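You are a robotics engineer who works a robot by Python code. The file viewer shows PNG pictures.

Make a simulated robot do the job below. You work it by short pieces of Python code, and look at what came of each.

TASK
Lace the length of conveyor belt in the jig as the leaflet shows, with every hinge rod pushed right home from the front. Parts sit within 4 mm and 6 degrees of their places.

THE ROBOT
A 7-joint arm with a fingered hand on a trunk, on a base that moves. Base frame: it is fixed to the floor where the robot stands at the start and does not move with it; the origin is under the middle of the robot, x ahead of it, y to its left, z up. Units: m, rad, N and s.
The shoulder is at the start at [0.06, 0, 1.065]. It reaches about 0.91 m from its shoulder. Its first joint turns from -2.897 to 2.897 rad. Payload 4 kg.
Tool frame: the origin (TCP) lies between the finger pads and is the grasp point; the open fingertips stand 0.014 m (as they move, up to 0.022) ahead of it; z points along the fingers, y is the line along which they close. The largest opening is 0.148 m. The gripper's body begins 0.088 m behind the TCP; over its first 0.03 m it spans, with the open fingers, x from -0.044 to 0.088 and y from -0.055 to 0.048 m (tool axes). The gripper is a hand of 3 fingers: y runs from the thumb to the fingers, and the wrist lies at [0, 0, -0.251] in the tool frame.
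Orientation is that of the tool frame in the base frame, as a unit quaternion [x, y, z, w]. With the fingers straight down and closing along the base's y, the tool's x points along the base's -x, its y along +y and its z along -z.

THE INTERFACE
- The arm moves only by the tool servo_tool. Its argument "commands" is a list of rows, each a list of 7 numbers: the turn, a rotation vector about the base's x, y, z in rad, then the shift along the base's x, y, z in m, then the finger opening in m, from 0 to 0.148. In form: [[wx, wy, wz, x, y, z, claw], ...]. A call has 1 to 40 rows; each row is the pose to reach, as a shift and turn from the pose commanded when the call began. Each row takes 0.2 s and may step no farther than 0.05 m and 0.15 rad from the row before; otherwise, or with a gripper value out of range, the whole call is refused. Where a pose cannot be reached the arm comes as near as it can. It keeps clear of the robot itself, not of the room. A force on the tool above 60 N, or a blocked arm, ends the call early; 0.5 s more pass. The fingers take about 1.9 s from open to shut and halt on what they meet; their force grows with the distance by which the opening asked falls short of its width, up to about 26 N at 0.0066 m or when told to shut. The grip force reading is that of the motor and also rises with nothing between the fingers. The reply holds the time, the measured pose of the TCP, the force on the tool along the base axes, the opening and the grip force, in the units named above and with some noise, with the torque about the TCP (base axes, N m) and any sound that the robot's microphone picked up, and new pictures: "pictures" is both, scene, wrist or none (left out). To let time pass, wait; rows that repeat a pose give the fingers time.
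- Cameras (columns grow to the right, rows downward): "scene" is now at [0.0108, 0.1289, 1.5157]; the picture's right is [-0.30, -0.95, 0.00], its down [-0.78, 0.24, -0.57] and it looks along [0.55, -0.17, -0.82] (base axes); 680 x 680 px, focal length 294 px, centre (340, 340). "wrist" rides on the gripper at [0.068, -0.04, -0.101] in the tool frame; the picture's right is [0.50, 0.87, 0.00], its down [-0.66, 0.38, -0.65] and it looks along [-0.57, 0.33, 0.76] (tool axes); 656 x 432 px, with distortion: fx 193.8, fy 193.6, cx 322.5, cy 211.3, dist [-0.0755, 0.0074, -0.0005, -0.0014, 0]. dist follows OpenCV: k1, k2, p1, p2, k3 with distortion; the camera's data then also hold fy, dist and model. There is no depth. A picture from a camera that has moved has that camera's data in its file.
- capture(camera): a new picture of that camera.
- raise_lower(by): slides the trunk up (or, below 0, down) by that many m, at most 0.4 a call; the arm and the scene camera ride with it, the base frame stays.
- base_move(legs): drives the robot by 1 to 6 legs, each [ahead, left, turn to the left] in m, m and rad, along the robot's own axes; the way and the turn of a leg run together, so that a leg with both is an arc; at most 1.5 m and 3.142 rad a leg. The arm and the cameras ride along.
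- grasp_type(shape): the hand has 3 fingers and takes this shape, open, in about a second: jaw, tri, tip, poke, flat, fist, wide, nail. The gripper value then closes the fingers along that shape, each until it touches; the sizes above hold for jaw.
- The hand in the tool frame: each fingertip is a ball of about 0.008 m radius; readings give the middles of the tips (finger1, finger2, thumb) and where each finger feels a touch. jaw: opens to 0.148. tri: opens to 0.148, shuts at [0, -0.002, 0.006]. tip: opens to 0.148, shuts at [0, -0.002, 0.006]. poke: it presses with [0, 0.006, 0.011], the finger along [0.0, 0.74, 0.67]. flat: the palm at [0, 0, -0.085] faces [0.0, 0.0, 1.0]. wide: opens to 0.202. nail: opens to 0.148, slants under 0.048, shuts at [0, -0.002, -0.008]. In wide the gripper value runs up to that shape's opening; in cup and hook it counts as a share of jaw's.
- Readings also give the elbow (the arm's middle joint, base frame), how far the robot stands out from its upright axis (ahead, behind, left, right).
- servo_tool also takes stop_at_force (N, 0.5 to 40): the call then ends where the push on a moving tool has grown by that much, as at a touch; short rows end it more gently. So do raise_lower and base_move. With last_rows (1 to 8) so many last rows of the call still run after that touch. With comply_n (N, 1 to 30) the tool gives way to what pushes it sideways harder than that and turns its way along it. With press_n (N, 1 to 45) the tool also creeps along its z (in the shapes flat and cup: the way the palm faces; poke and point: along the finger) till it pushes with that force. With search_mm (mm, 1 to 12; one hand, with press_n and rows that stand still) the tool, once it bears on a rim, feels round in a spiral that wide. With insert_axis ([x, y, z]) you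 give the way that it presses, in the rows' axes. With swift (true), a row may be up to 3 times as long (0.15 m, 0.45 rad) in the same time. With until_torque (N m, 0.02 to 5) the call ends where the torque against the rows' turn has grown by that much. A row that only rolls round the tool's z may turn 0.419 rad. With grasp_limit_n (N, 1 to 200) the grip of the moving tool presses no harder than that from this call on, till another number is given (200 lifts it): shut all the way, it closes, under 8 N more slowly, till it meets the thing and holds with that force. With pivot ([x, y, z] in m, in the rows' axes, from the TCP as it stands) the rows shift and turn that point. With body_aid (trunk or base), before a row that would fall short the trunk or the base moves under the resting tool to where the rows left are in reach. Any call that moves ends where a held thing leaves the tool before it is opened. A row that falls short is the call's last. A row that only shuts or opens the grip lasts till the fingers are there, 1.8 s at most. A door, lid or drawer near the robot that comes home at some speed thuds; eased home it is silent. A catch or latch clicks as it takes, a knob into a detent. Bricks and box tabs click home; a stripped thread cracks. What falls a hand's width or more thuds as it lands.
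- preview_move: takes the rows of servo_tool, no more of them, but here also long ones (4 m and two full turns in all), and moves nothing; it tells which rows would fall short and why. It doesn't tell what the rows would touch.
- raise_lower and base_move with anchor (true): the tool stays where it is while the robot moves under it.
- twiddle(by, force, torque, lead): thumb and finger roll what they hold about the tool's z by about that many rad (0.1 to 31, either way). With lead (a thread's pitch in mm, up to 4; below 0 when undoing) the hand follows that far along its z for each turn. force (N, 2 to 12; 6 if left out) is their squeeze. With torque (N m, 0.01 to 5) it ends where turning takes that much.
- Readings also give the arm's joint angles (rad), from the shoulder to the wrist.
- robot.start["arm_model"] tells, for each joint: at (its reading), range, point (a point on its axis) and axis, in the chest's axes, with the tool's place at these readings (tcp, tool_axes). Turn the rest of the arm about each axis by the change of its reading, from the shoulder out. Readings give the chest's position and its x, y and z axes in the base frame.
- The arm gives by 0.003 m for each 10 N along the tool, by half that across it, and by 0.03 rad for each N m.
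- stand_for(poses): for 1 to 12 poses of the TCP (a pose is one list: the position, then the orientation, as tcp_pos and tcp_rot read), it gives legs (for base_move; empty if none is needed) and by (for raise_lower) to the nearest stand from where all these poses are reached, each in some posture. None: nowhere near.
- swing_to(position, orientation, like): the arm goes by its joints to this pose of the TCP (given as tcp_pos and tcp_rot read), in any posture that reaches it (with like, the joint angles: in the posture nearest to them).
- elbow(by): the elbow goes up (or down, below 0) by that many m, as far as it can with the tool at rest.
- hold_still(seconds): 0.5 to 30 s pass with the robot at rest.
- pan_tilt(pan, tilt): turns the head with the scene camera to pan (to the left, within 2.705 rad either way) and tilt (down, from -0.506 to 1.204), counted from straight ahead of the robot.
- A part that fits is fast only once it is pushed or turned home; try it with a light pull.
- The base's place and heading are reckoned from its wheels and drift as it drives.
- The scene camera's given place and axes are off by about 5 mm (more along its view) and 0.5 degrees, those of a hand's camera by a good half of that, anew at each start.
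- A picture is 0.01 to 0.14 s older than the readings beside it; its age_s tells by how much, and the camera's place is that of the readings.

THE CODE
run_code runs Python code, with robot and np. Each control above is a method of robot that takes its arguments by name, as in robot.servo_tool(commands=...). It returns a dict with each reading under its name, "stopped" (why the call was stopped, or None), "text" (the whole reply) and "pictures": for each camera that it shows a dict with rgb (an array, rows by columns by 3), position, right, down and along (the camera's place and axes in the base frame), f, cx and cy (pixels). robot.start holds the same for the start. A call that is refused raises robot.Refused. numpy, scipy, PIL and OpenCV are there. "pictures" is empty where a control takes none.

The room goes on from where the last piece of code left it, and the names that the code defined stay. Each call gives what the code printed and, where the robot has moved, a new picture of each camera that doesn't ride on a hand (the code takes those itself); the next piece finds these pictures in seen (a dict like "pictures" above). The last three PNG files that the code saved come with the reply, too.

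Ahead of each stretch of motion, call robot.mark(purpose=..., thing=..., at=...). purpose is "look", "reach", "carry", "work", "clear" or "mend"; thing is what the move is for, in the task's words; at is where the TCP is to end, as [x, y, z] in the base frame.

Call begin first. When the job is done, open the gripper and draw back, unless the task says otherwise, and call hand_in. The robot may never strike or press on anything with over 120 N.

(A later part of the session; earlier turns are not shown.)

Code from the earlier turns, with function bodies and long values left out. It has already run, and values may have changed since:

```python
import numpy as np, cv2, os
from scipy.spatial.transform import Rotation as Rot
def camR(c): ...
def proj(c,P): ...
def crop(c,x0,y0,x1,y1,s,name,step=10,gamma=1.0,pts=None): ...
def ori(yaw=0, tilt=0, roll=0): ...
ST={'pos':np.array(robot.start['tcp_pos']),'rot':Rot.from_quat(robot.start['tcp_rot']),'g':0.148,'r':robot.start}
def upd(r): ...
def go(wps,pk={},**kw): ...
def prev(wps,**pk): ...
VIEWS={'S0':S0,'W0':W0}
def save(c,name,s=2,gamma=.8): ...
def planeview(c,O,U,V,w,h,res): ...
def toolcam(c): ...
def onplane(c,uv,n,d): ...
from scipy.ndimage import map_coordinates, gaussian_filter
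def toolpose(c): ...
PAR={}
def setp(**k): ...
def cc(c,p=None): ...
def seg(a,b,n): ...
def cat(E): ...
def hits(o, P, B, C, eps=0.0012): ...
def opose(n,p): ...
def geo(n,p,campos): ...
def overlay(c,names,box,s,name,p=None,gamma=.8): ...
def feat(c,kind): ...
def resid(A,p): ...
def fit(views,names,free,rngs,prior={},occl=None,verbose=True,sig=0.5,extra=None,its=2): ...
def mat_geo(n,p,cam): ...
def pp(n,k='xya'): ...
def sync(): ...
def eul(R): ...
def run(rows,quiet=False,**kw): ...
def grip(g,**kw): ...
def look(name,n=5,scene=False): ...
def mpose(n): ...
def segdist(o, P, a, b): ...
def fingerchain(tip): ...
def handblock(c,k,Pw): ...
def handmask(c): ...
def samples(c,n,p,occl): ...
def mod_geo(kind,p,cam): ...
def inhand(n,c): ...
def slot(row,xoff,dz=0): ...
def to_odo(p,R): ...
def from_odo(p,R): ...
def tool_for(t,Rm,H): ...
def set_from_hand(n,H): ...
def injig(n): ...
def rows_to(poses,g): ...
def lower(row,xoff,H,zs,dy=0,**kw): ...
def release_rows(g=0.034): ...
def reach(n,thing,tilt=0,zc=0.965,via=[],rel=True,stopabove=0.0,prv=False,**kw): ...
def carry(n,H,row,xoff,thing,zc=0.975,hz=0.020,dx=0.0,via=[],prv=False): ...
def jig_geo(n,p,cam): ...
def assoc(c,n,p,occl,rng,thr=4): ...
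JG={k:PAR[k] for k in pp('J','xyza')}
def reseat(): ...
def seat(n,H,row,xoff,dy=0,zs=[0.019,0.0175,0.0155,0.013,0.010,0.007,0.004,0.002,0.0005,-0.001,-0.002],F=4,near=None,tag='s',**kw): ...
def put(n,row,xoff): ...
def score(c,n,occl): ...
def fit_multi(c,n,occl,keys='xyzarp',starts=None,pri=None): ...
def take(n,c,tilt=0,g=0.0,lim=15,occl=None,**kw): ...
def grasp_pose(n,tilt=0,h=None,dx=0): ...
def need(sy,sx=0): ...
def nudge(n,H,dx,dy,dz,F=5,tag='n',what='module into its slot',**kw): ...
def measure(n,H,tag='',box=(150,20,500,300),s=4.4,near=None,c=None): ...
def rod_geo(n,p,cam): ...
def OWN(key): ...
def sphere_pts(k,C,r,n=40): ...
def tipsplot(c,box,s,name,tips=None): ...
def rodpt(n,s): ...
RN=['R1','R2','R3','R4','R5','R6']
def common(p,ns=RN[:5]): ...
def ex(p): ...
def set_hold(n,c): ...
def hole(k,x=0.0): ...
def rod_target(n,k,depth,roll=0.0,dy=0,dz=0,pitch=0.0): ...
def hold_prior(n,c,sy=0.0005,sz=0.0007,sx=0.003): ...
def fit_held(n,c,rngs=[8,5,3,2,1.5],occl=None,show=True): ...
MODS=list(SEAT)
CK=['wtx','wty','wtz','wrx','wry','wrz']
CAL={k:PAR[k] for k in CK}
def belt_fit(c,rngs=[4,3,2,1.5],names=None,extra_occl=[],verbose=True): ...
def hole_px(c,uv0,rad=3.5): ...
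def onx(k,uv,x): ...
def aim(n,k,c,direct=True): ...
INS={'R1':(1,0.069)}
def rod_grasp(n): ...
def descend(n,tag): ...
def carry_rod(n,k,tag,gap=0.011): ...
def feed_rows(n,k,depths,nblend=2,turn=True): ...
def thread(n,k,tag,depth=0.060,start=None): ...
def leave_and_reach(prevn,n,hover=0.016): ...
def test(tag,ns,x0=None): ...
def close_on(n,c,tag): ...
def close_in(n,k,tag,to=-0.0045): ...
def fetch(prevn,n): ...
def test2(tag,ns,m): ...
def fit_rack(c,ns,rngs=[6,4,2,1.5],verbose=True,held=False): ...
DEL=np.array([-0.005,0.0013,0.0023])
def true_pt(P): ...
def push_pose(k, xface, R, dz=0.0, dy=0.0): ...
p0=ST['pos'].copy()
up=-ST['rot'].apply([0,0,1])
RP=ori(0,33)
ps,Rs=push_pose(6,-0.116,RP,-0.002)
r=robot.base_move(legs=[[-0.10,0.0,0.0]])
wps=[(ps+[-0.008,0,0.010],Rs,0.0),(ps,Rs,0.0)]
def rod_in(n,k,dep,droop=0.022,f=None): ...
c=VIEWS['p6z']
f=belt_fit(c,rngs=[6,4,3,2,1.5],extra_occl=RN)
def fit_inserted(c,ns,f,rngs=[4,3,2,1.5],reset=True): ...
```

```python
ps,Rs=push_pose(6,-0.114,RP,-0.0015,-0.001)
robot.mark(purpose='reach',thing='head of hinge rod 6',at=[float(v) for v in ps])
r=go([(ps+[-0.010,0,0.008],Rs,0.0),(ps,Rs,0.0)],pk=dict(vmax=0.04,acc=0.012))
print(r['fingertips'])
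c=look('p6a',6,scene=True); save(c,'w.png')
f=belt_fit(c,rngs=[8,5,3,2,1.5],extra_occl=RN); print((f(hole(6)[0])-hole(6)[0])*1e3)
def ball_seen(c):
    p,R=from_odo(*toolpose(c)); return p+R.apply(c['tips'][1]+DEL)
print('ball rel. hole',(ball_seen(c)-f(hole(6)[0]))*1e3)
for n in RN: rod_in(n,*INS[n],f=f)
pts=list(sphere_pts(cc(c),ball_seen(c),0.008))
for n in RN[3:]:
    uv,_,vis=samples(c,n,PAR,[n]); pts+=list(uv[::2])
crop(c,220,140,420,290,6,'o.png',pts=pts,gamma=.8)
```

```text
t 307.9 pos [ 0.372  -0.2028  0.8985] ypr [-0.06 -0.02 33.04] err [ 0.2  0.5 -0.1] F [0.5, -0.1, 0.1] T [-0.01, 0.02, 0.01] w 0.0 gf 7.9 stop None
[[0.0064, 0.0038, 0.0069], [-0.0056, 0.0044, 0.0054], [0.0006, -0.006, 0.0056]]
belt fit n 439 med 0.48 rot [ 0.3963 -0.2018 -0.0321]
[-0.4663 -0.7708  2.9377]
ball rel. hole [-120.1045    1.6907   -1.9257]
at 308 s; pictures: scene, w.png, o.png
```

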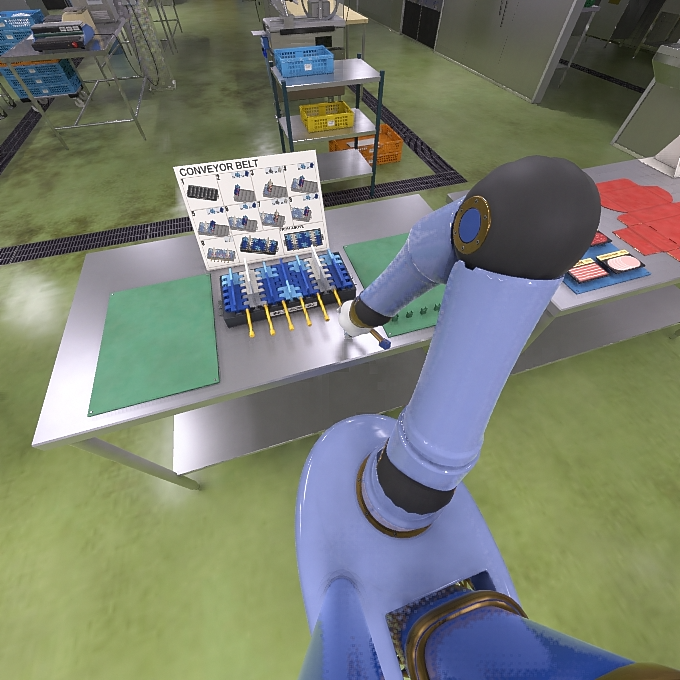

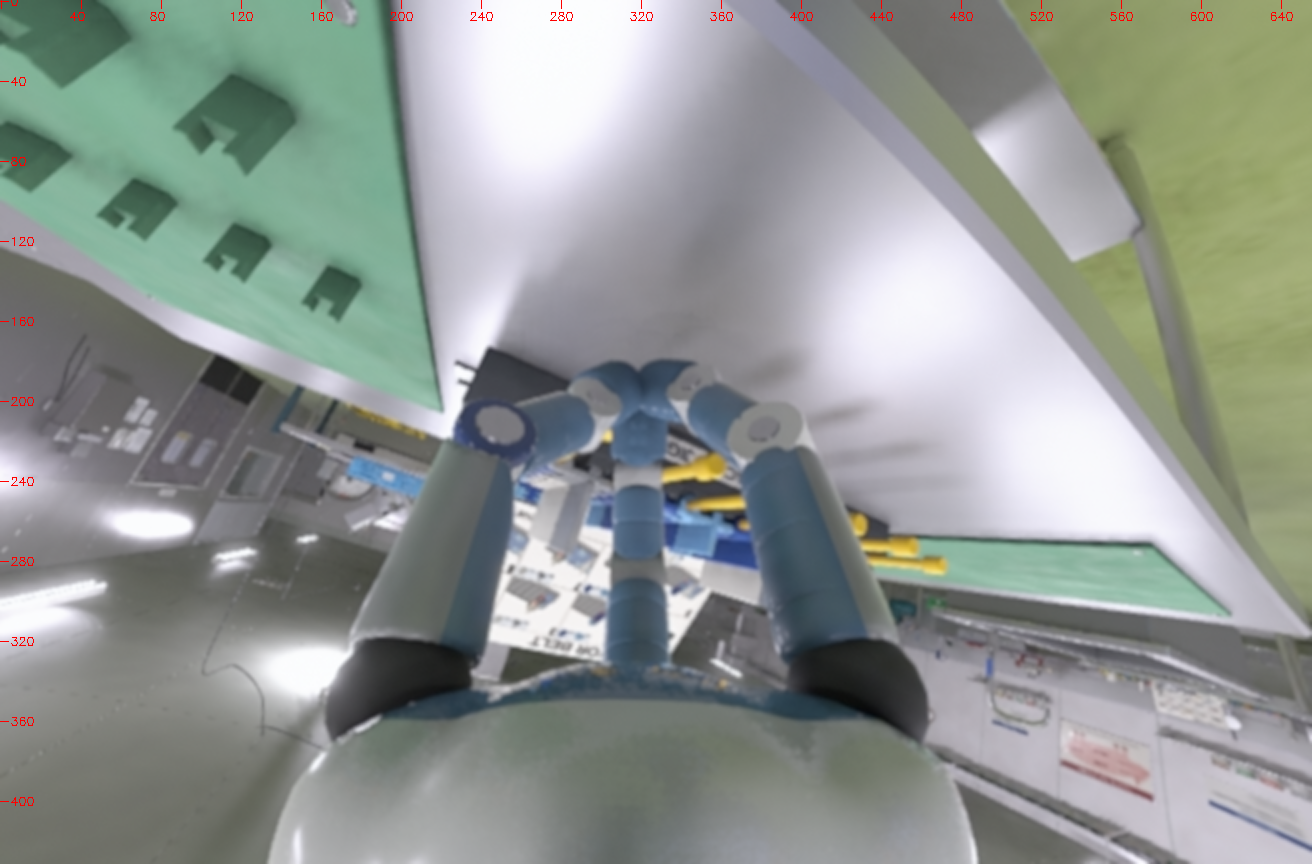

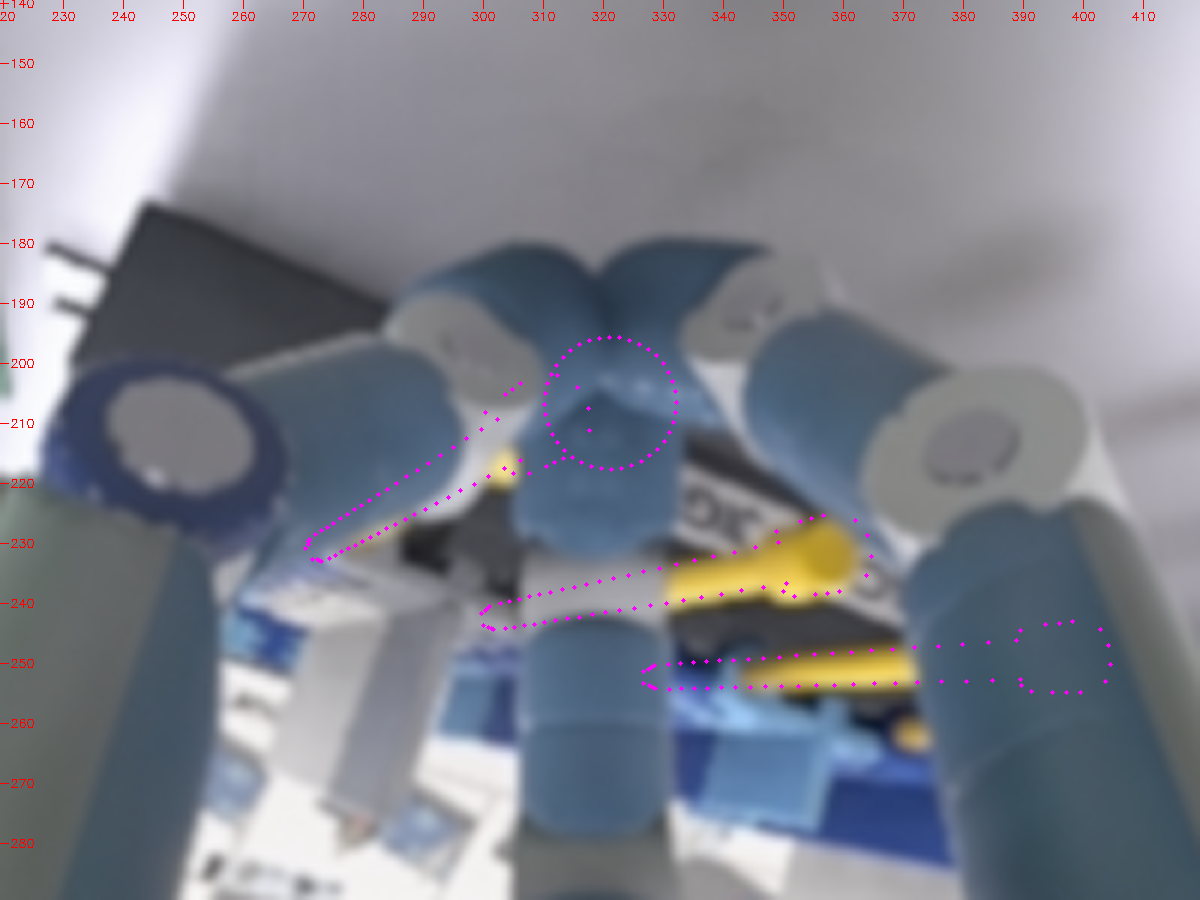

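```python
def push_rows(k,b,x_end=-0.0135,y=-0.0008,z0=-0.0012,z1=0.0,step=0.005):
    """b: ball centre relative to the hole's mouth, as measured"""
    n=int(np.ceil((x_end-b[0])/step)); xs=np.linspace(b[0],x_end,n+1)[1:]; rows=[]
    for i,x in enumerate(xs):
        a=min(1,(i+1)/2); z=np.interp(x,[-0.11,-0.03],[z0,z1])
        rows.append([0,0,0,x-b[0],a*(y-b[1]),a*(z-b[2]),0.0])
    return rows
def after(k,tag,box=(220,140,420,290),s=6):
    c=look(tag,6,scene=True); f=belt_fit(c,rngs=[8,5,3,2,1.5],extra_occl=[]); b=ball_seen(c)-f(hole(k)[0]); print('ball rel. hole',b*1e3,'tips',c['tips'][1]*1e3)
    crop(c,*box,s,'o.png',gamma=.8); return c,f,b
b=ball_seen(c)-f(hole(6)[0]); rows=push_rows(6,b); print(len(rows),np.round(np.array(rows[-1])*1e3,1))
robot.mark(purpose='work',thing='hinge rod 6',at=[float(v) for v in ST['pos']+np.array(rows[-1][3:6])])
r=run(rows,stop_at_force=8)
c,f,b=after(6,'p6b'); save(c,'w.png')
```

```text
22 [  0.    0.    0.  106.6  -2.5   1.9   0. ]
t 313.1 pos [ 0.4751 -0.2059  0.8992] ypr [-0.05  0.08 32.95] err [0. 0. 0.] F [-4.2, 0.9, 0.2] T [0.04, 0.01, 0.01] w 0.0 gf 8.0 stop stopped in row 22: the force on the tool changed by as much as was asked; the commanded pose now lies on the row's line, as far along as the tool got
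   | stopped in row 22: the force on the tool changed by as much as was asked; the commanded pose now lies on the row's line, as far along as the tool got
belt fit n 368 med 0.46 rot [ 0.4087 -0.1471 -0.1296]
ball rel. hole [-16.7328  -0.7595  -0.2045] tips [-5.1  3.6  5.6]
at 313 s; pictures: scene, o.png, w.png
```

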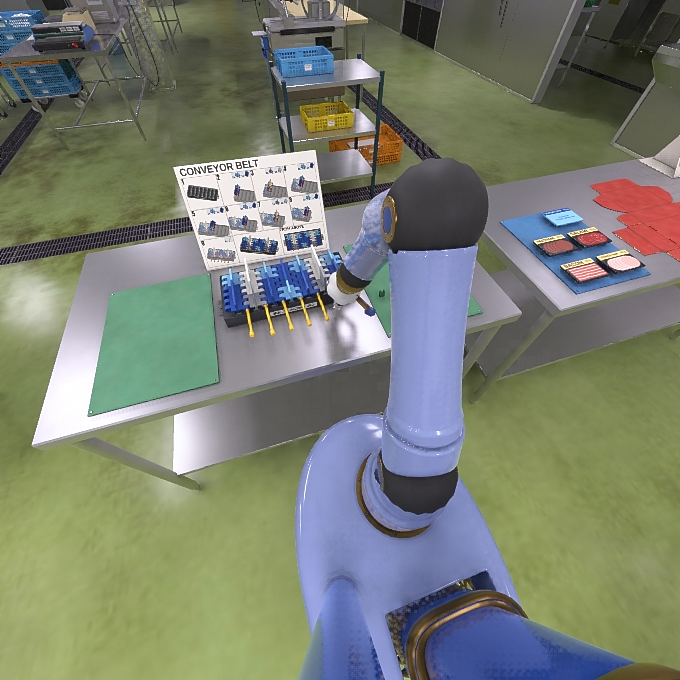

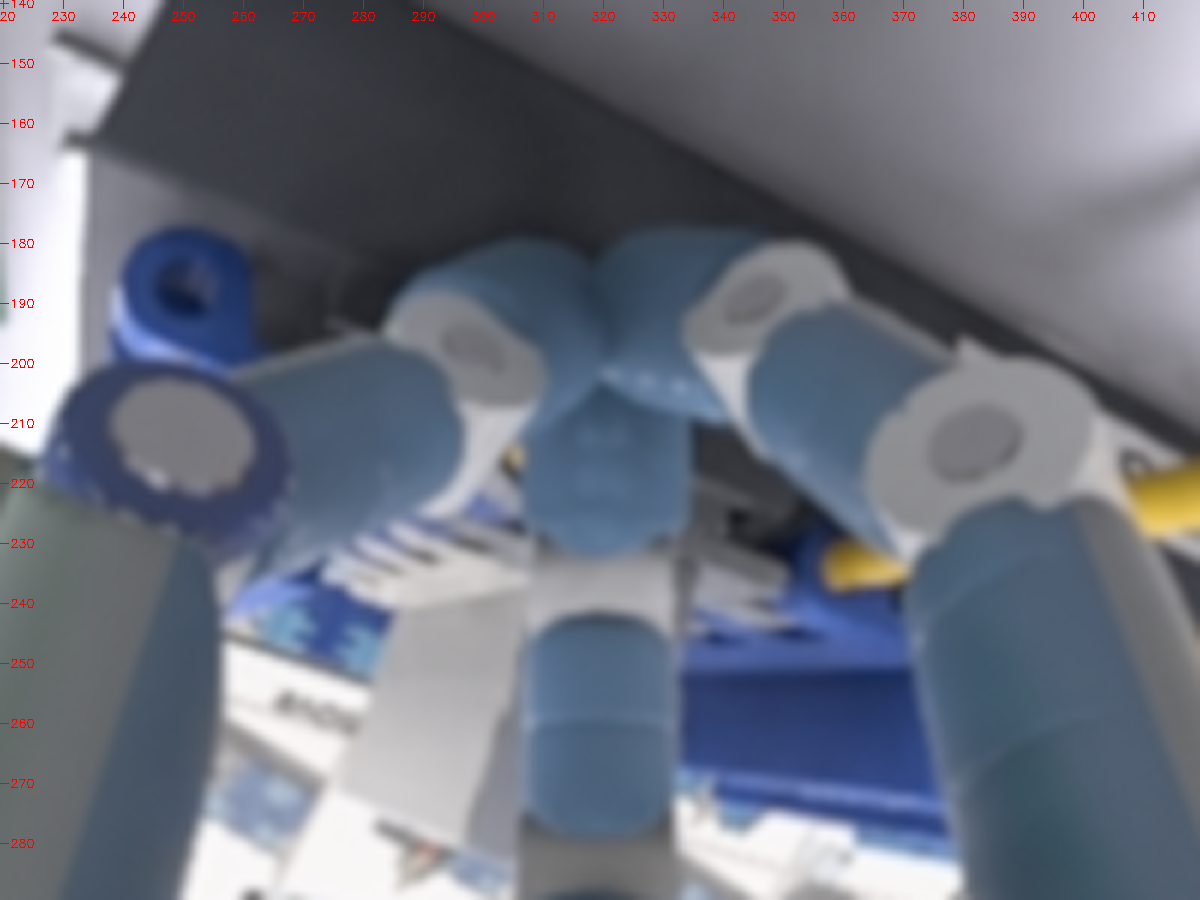

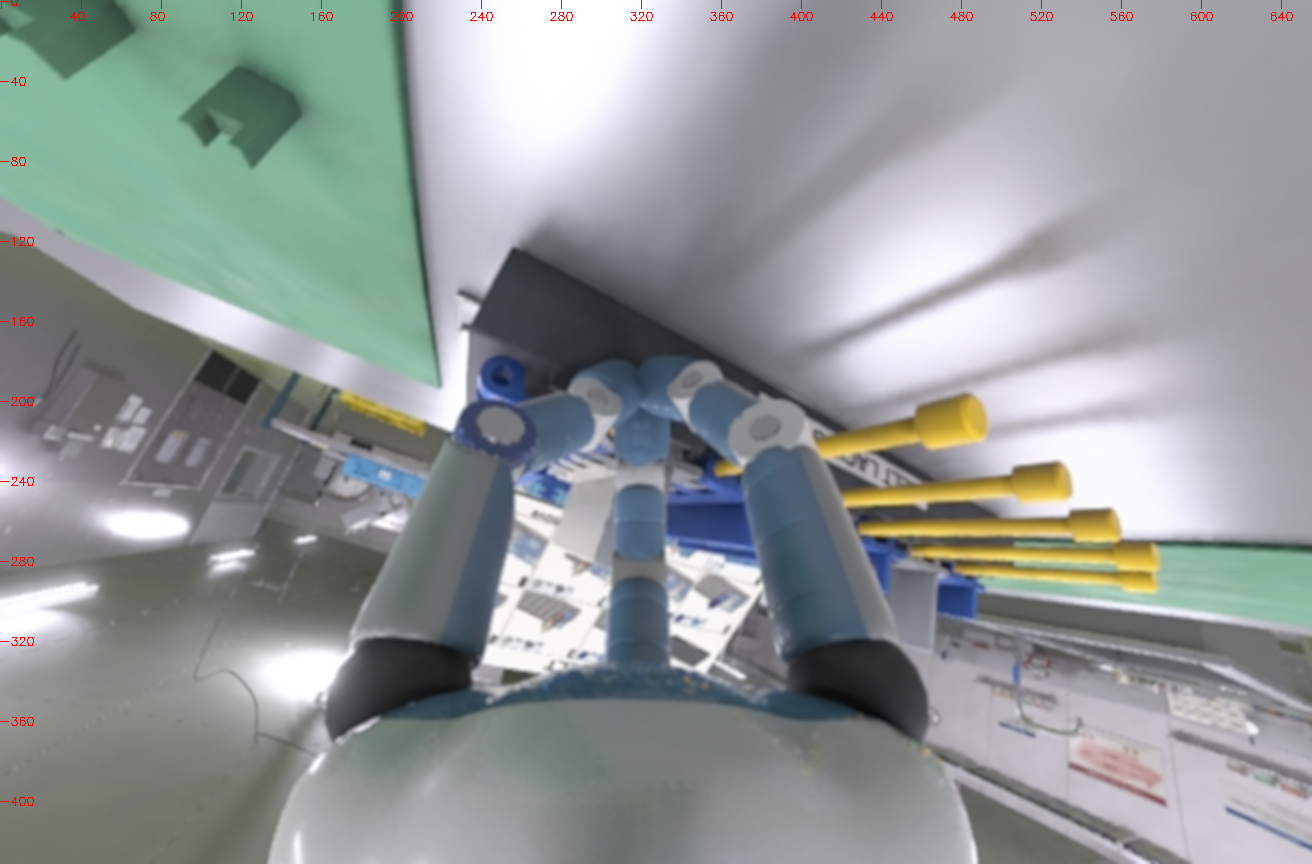

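```python
x0=ST['pos'][0]
rows=[[0,0,0,0.001*i,0,0,0.0] for i in range(1,8)]
r=run(rows,stop_at_force=16)
print('moved',(ST['pos'][0]-x0)*1e3); print(r['text'])
c,f,b=after(6,'p6c')
```

```text
t 314.8 pos [ 0.4788 -0.2049  0.9003] ypr [ 0.01  0.07 32.96] err [-3.3  1.   1.1] F [-15.4, -0.4, 0.4] T [-0.03, -0.06, 0.09] w 0.0 gf 8.0 stop None
   | touch: [-, [-0.005, 0.0038, 0.0059], -]
moved 3.670440896926641
time_s: 314.8
tcp_pos: [0.4771, -0.2057, 0.8989]
tcp_rot: [0.001, 0.96, 0.001, 0.282]
contact_force: [-15.4, -0.4, 0.4]
ft_torque: [-0.03, -0.06, 0.09]
gripper_width: 0.0
grasp_force: 8.0
shape: jaw
fingertips: [[0.0078, 0.0033, 0.0071], [-0.0021, 0.0047, 0.0035], [0.0006, -0.006, 0.0056]]
touch: [-, [-0.005, 0.0038, 0.0059], -]
joint angles: [0.192, 0.424, 0.094, 2.119, 0.67, 0.042, -2.351]
elbow: [0.1299, -0.192, 1.3573]
joints allow a turn about the tool's z of: [6.109, -2.618]
trunk travel left (down, up): [-0.5, 0.09]
robot x, y, heading: [-0.1011, -0.1644, -0.007]
stands out: [0.599, 0.332, 0.319, 0.274]
chest position: [-0.1, -0.1626, 1.0639]
chest axes: [[1.0, -0.002, 0.0014], [0.002, 1.0, 0.0], [-0.0014, 0.0, 1.0]]
head pan, tilt: [-0.302, 0.958]
belt fit n 345 med 0.44 rot [ 0.3205 -0.2554 -0.0948]
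ball rel. hole [-16.7456   0.3385   0.5289] tips [-2.1  4.7  3.5]
at 315 s; pictures: scene, o.png
```

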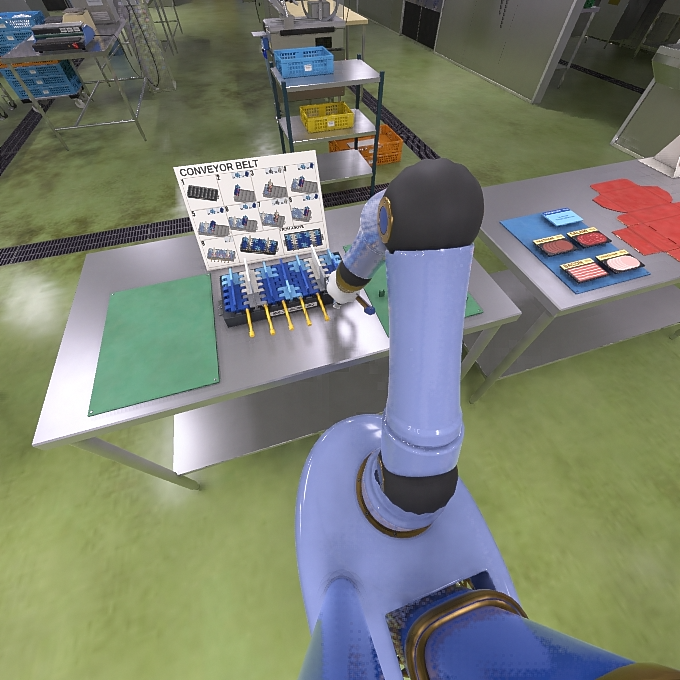

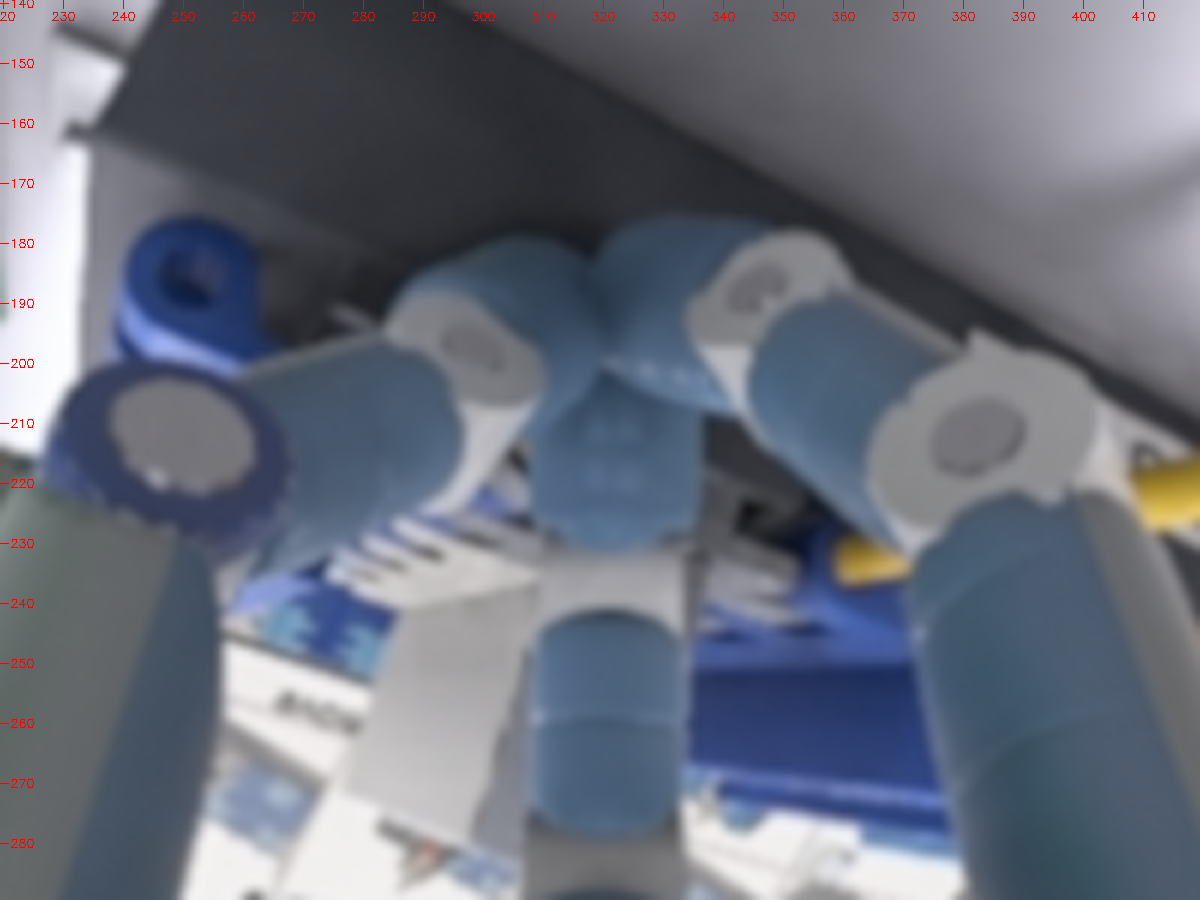

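```python
B2=np.array([-0.0056,0.0042,0.0054])
def to_next(k,tag,xs=None,dy=-0.0012,dz=-0.0005):
    n='R%d'%k; xs=xs if xs is not None else -(PAR['ql']-INS[n][1]+PAR['qhl'])-0.012
    ps,Rs=push_pose(k,xs,RP,dz,dy); p0=ST['pos'].copy()
    robot.mark(purpose='reach',thing='head of hinge rod %d'%k,at=[float(v) for v in ps])
    wps=[(np.array([ps[0]-0.012,p0[1]+0.004,ps[2]]),Rs,0.0),(ps+[-0.008,0,0],Rs,0.0),(ps,Rs,0.0)]
    r=go(wps,pk=dict(vmax=0.04,acc=0.013,blend=0.022))
    return after(k,tag)
c,f,b=to_next(5,'p5a'); save(c,'w.png')
crop(VIEWS['Sp5a'],260,240,370,340,10,'s2.png',step=20)
```

```text
t 316.7 pos [ 0.3746 -0.1556  0.8985] ypr [-0.15  0.08 33.07] err [-0.7 -0.5 -0.4] F [0.0, -0.5, 0.9] T [-0.03, 0.02, 0.0] w 0.0 gf 8.5 stop None
belt fit n 392 med 0.48 rot [ 0.0987 -0.0866 -0.0292]
ball rel. hole [-119.8327   -1.8856   -2.4978] tips [-4.5  3.9  5.5]
at 317 s; pictures: scene, o.png, w.png, s2.png
```

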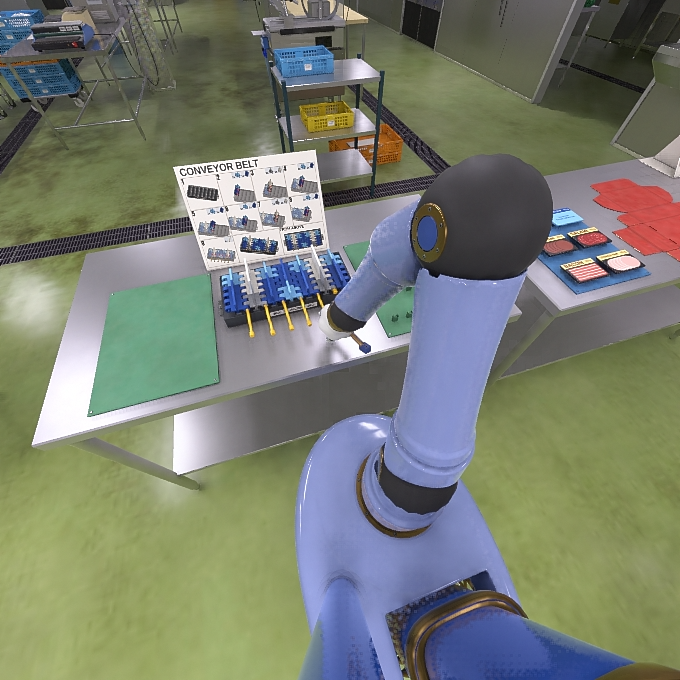

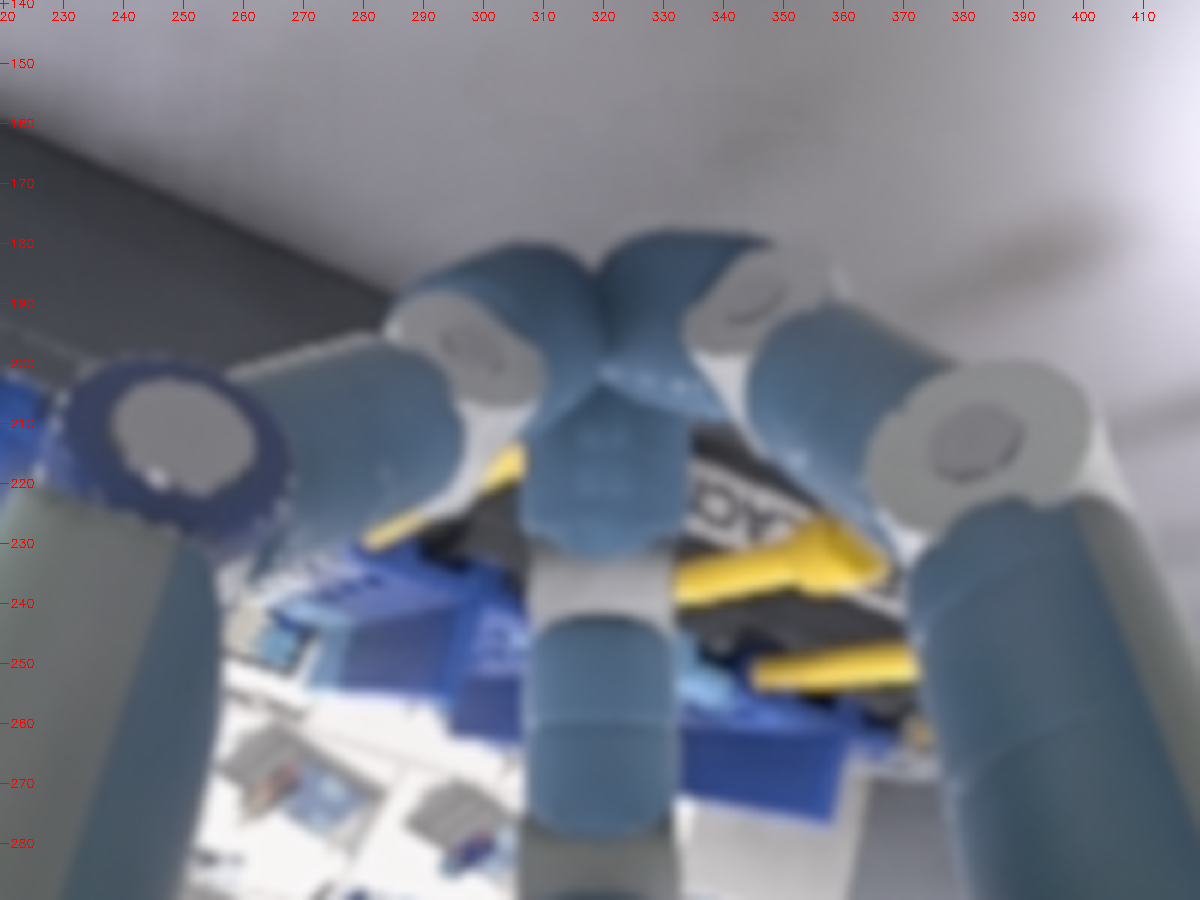

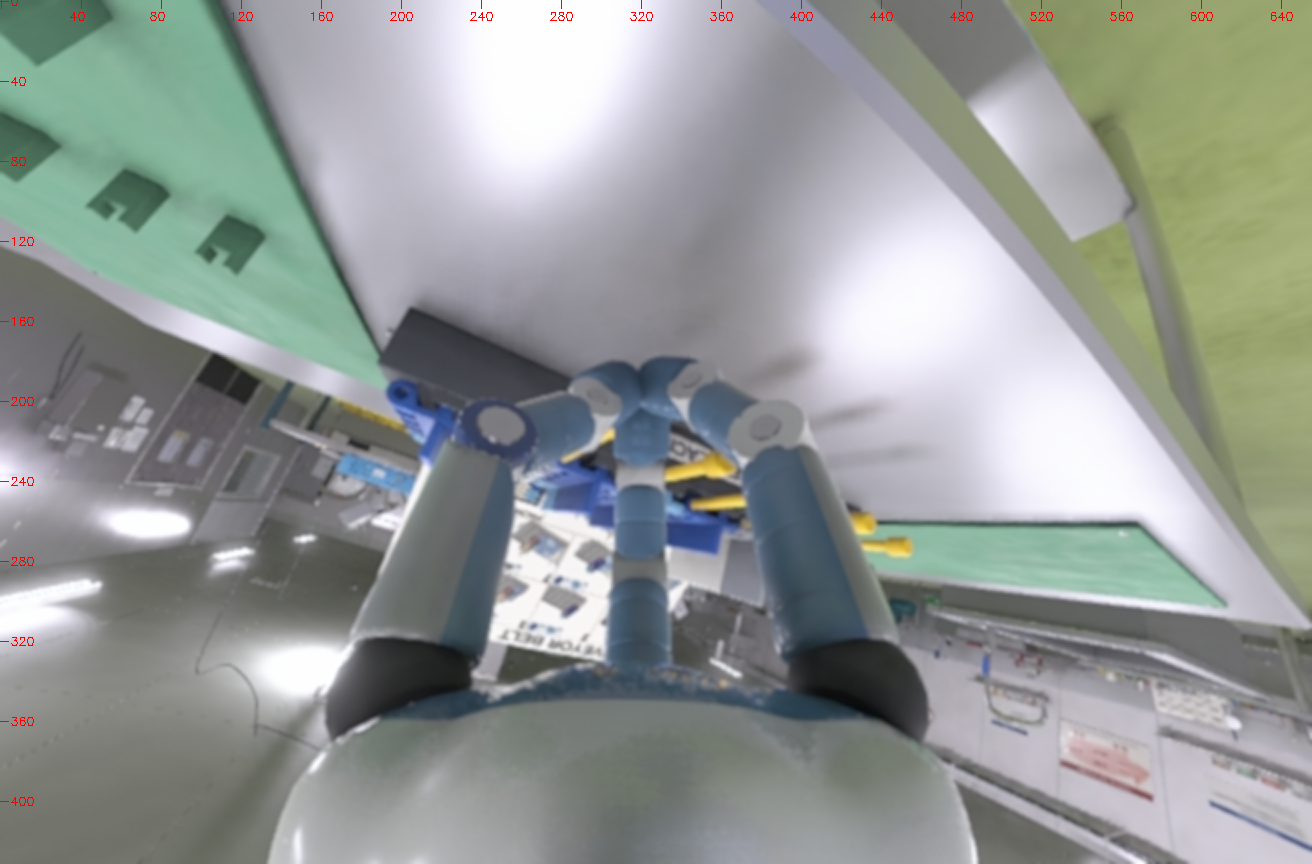

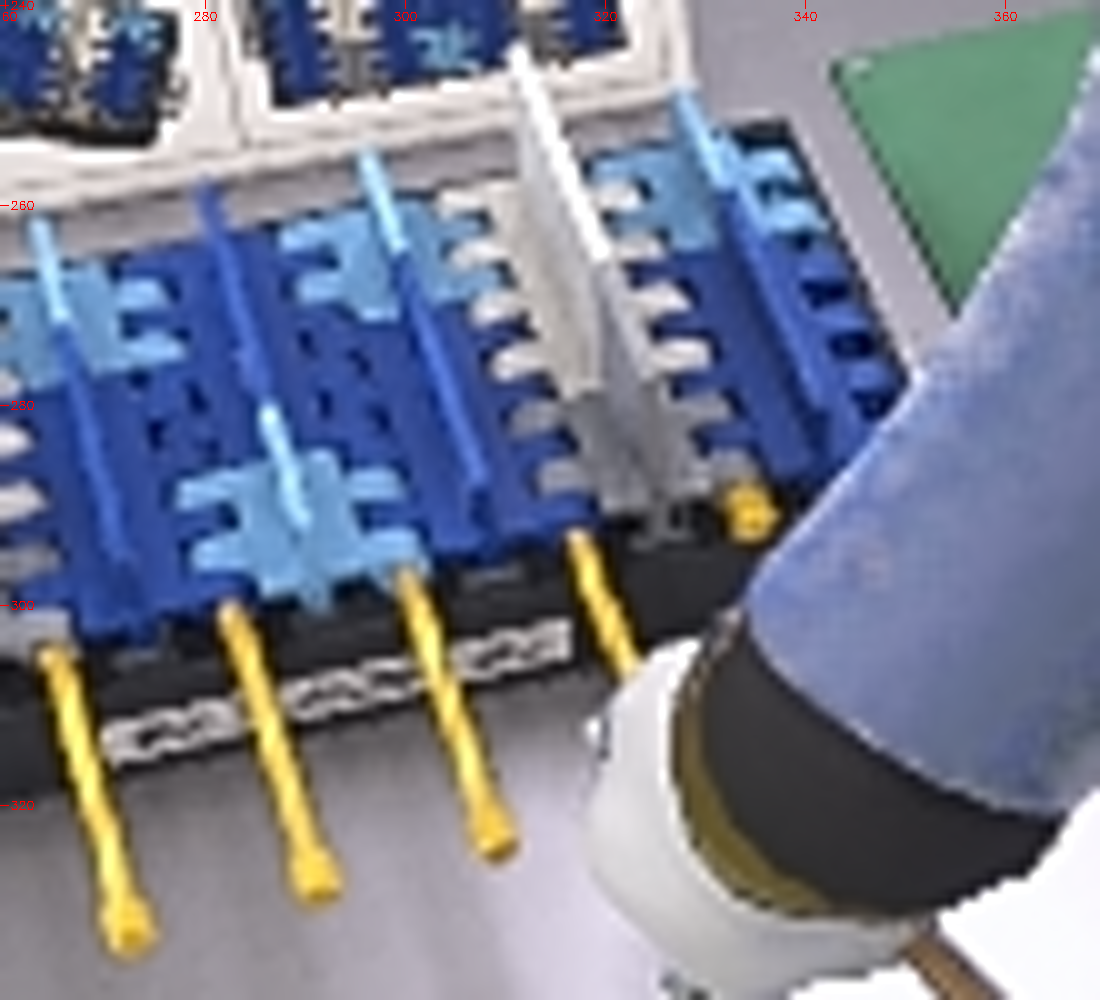

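```python
def push(k,b,tag,F=12):
    rows=push_rows(k,b,x_end=-0.020); l=np.array(rows[-1])
    for d in (0.003,0.0055,0.0075,0.0095,0.0115):
        q=l.copy(); q[3]+=d; rows.append(q.tolist())
    robot.mark(purpose='work',thing='hinge rod %d'%k,at=[float(v) for v in ST['pos']+l[3:6]+[0.004,0,0]])
    r=run(rows,stop_at_force=F); print(len(rows),'rows')
    c,f,b=after(k,tag,box=(60,90,420,290),s=4); return c,f,b
c,f,b=push(5,b,'p5b')
crop(c,220,150,300,230,12,'o2.png',gamma=.8)
```

```text
t 322.1 pos [ 0.4767 -0.1553  0.9026] ypr [-0.03 -0.06 32.74] err [0. 0. 0.] F [-6.7, -0.1, 0.6] T [-0.02, 0.03, 0.02] w 0.0 gf 7.8 stop stopped in row 24: the force on the tool changed by as much as was asked; the commanded pose now lies on the row's line, as far along as the tool got
   | stopped in row 24: the force on the tool changed by as much as was asked; the commanded pose now lies on the row's line, as far along as the tool got
25 rows
belt fit n 476 med 0.63 rot [ 0.4447 -0.421  -0.1124]
ball rel. hole [-18.6192  -1.1006   2.3247] tips [-3.3  4.   5. ]
at 322 s; pictures: scene, o.png, o2.png
```

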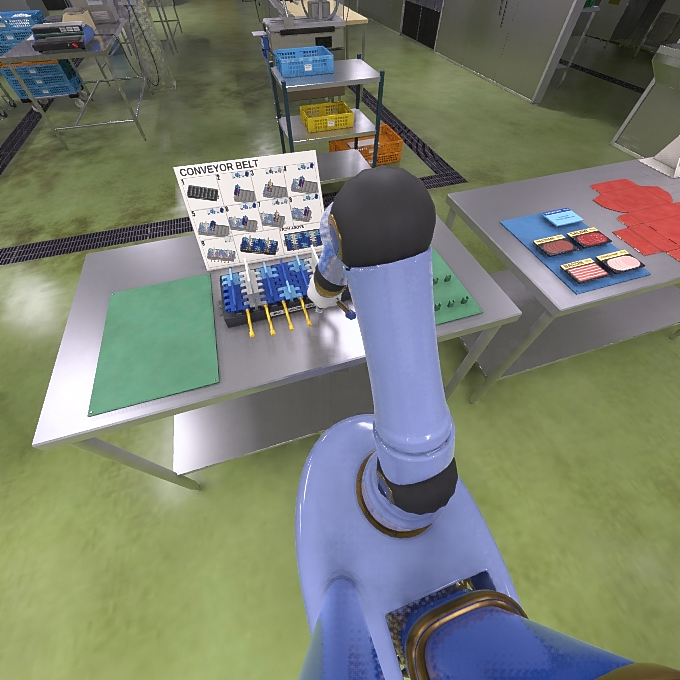

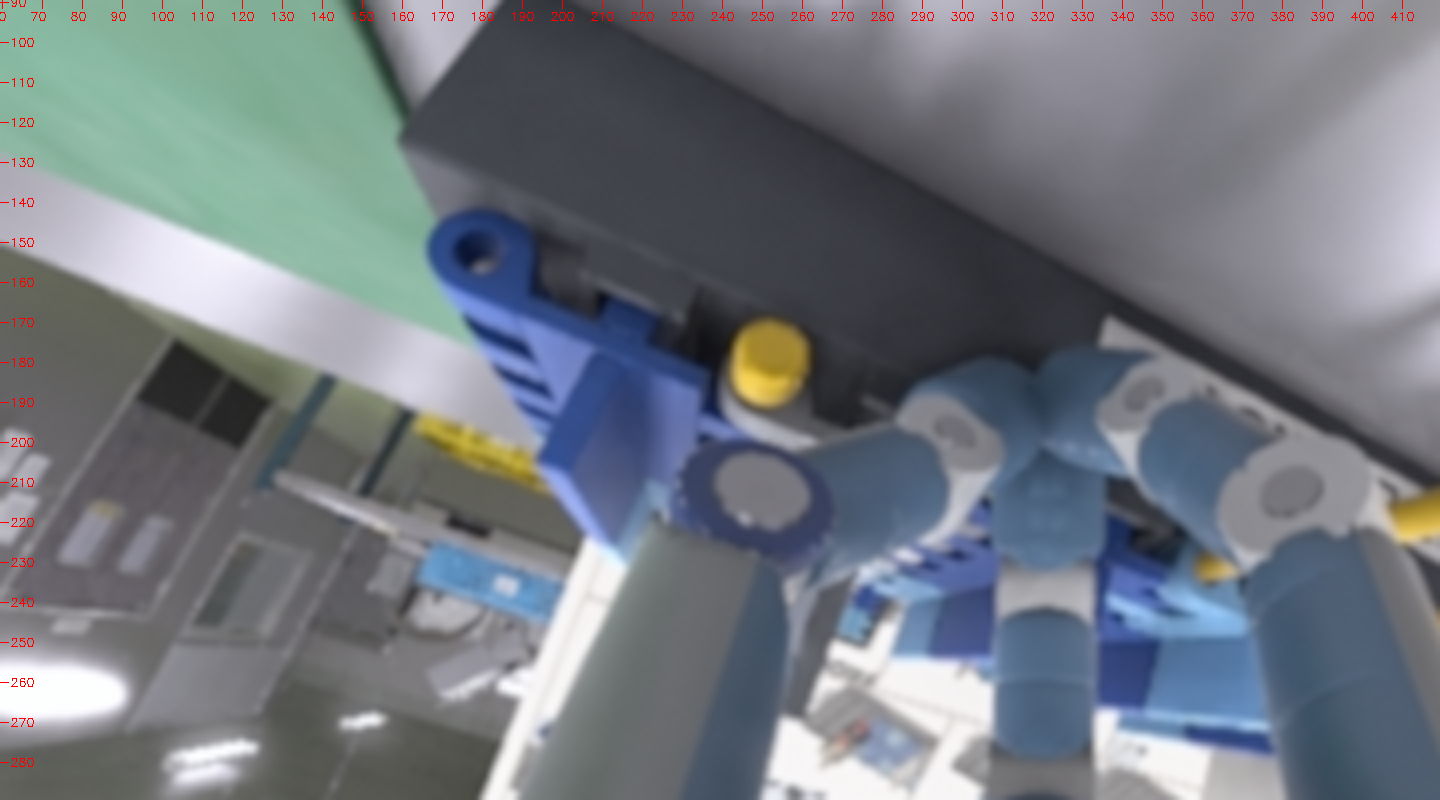

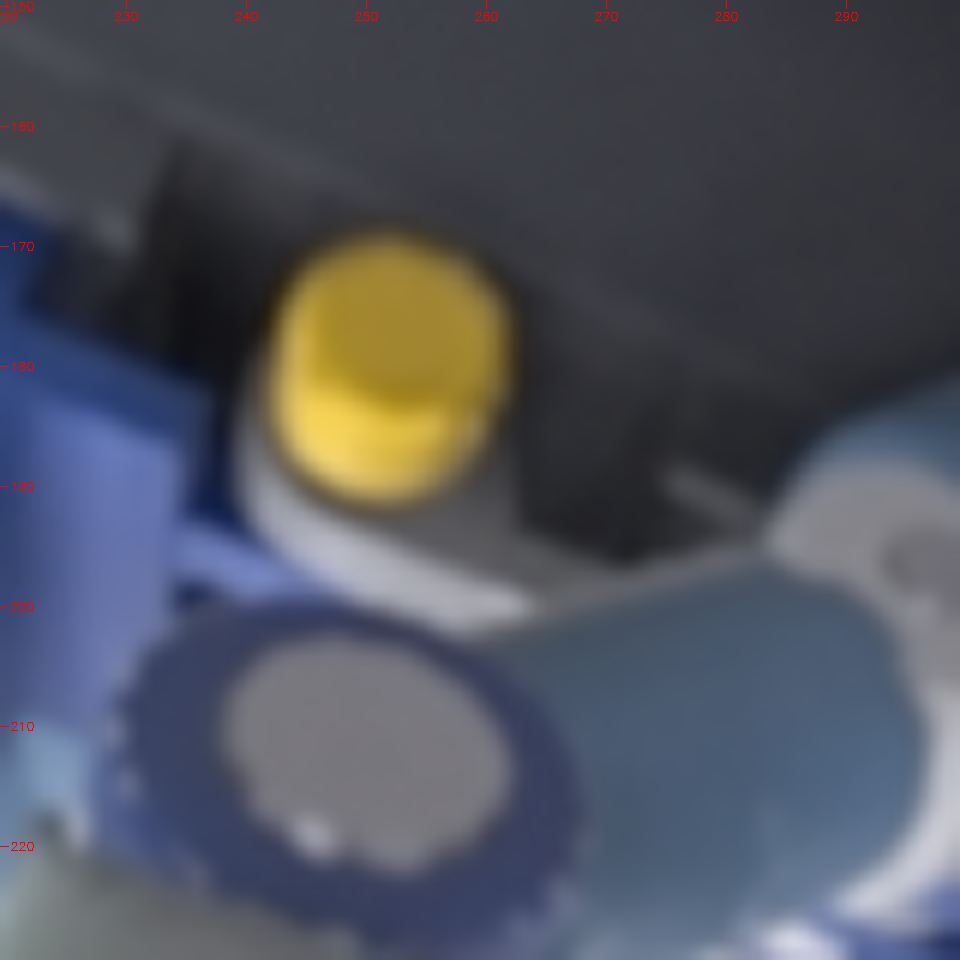

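```python
def head_pts(k_,h,gap,dy=0,dz=0):
    th=np.linspace(0,2*np.pi,28,endpoint=False); r=PAR['qhr']; P=[]
    for x in (-gap,-gap-PAR['qhl']): P.append(h+np.c_[np.full(len(th),x),dy+r*np.cos(th),dz+r*np.sin(th)])
    return proj(k_,np.vstack(P))
def yellow(c):
    im=c['rgb'].astype(float); return (0.5*(im[...,0]+im[...,1])-im[...,2])/(im.sum(2)/3+25)
def head_gap(c,f,k,show=None):
    """fits the outline of the head, sunk 0.5 mm in its hole, for the gap along the hinge"""
    from scipy.spatial import ConvexHull
    k_=cc(c); h=f(hole(k)[0]); Y=yellow(c); u0=proj(k_,(h-[0.006,0,0])[None])[0]
    x0,y0=int(u0[0])-22,int(u0[1])-22
    if x0<0 or y0<0 or x0+44>Y.shape[1] or y0+44>Y.shape[0]: return None
    sub=Y[y0:y0+44,x0:x0+44]; top=np.percentile(sub[sub>0.5*sub.max()],50); M=np.clip(sub/top,0,1)
    best=[]
    for gap in np.arange(-0.003,0.0081,0.0005):
        for dy in (-0.0005,0,0.0005):
            for dz in (-0.001,-0.0005,0):
                uv=head_pts(k_,h,gap,dy,dz); hull=uv[ConvexHull(uv).vertices]; img=np.zeros((176,176),np.uint8)
                cv2.fillPoly(img,[np.round(((hull-[x0,y0]+0.5)*4-0.5)*16).astype(np.int32)],255,shift=4)
                m=gaussian_filter(cv2.resize(img.astype(np.float32)/255,(44,44),interpolation=cv2.INTER_AREA),0.8)
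                best.append((((m-M)**2).sum(),gap,dy,dz))
    best.sort(); e,gap,dy,dz=best[0]
    if show: crop(c,x0,y0,x0+44,y0+44,16,show,pts=head_pts(k_,h,0,0,-0.0005),gamma=.8)
    return 'hinge %d gap %.1f dy %.1f dz %.1f err %.1f'%(k,gap*1e3,dy*1e3,dz*1e3,e)
print(head_gap(c,f,6,'o.png'))
setp(**c['belt']); overlay(c,MODS,(150,120,420,290),5,'o2.png'); setp(**CAL)
```

```text
hinge 6 gap -3.0 dy -0.5 dz 0.0 err 50.7
at 322 s; pictures: o.png, o2.png
```

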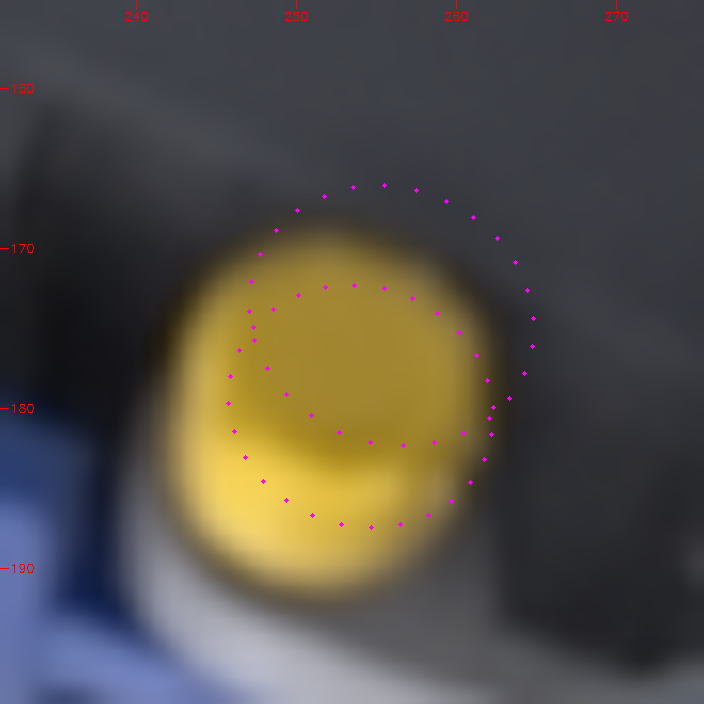

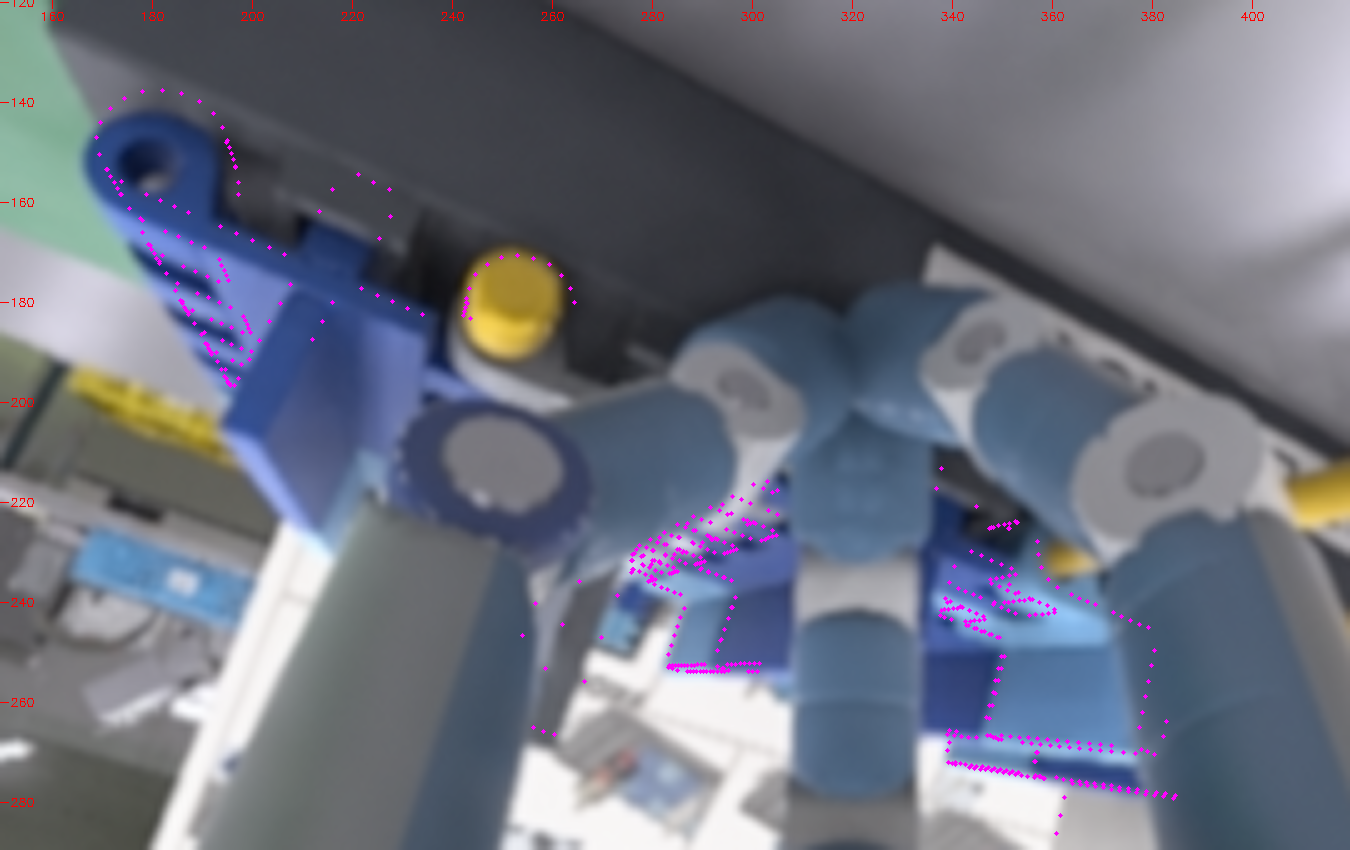

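```python
def belt_fit(c,rngs=[4,3,2,1.5],names=None,extra_occl=[],verbose=True,init=None,sr=0.003):
    setp(**CAL); setp(**JG); reseat(); k0=cc(c)
    if init is None:
        init=(toolpose(c)[1].apply(DEL)-ori(0,0).apply(DEL))+np.array([0.0005,-0.001,0.0012])
    dt=-camR(k0)@init
    for a,v in zip('xyz',dt): PAR['wt'+a]+=v
    prior={k:(PAR[k],0.003 if k[1]=='t' else sr) for k in CK}
    As=fit([c],names or MODS,CK,rngs,prior=prior,occl=MODS+['J']+extra_occl,verbose=False)
    rr=np.concatenate([A['r'] for A in As]); k1=cc(c); c['belt']={k:PAR[k] for k in CK}; setp(**CAL)
    R0_,R1=camR(k0),camR(k1)
    f=lambda P:(np.asarray(P)-k1['position'])@R1.T@R0_+k0['position']
    if verbose: print('belt fit n',len(rr),'med %.2f'%np.median(np.abs(rr)),'rot',np.degrees(Rot.from_matrix(R0_.T@R1).as_rotvec()),'shift',(f(hole(5)[0])-hole(5)[0])*1e3)
    return f
for tag,k in [('p6a',6),('p6b',6),('p6c',6),('p5a',5),('p5b',5)]:
    c=VIEWS[tag]; f=belt_fit(c,rngs=[5,4,3,2,1.5]); print(tag,(ball_seen(c)-f(hole(k)[0]))*1e3)
print(head_gap(c,f,6,'o.png'))
setp(**c['belt']); overlay(c,MODS,(150,120,420,290),5,'o2.png'); setp(**CAL)
```

```text
belt fit n 420 med 0.55 rot [ 0.0486 -0.006   0.0305] shift [ 1.4272 -0.3988  4.6249]
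p6a [-122.0251    1.3187   -3.5698]
belt fit n 406 med 0.49 rot [-0.0368  0.0384 -0.0318] shift [ 1.2999 -1.1601  3.4329]
p6b [-19.0374  -1.5895  -2.2233]
belt fit n 398 med 0.52 rot [-0.0573  0.0064 -0.0317] shift [ 2.6568 -0.1748  3.9442]
p6c [-20.3933  -0.4467  -1.4912]
belt fit n 377 med 0.49 rot [ 0.1233 -0.0121 -0.0118] shift [ 1.4497 -1.2319  3.2836]
p5a [-120.3015   -1.9507   -2.9081]
belt fit n 541 med 0.44 rot [-0.0414 -0.0573 -0.0226] shift [ 2.0399 -1.8492  4.1617]
p5b [-20.0526  -0.6833  -0.0436]
hinge 6 gap 1.5 dy -0.5 dz 0.0 err 9.0
at 322 s; pictures: o.png, o2.png
```

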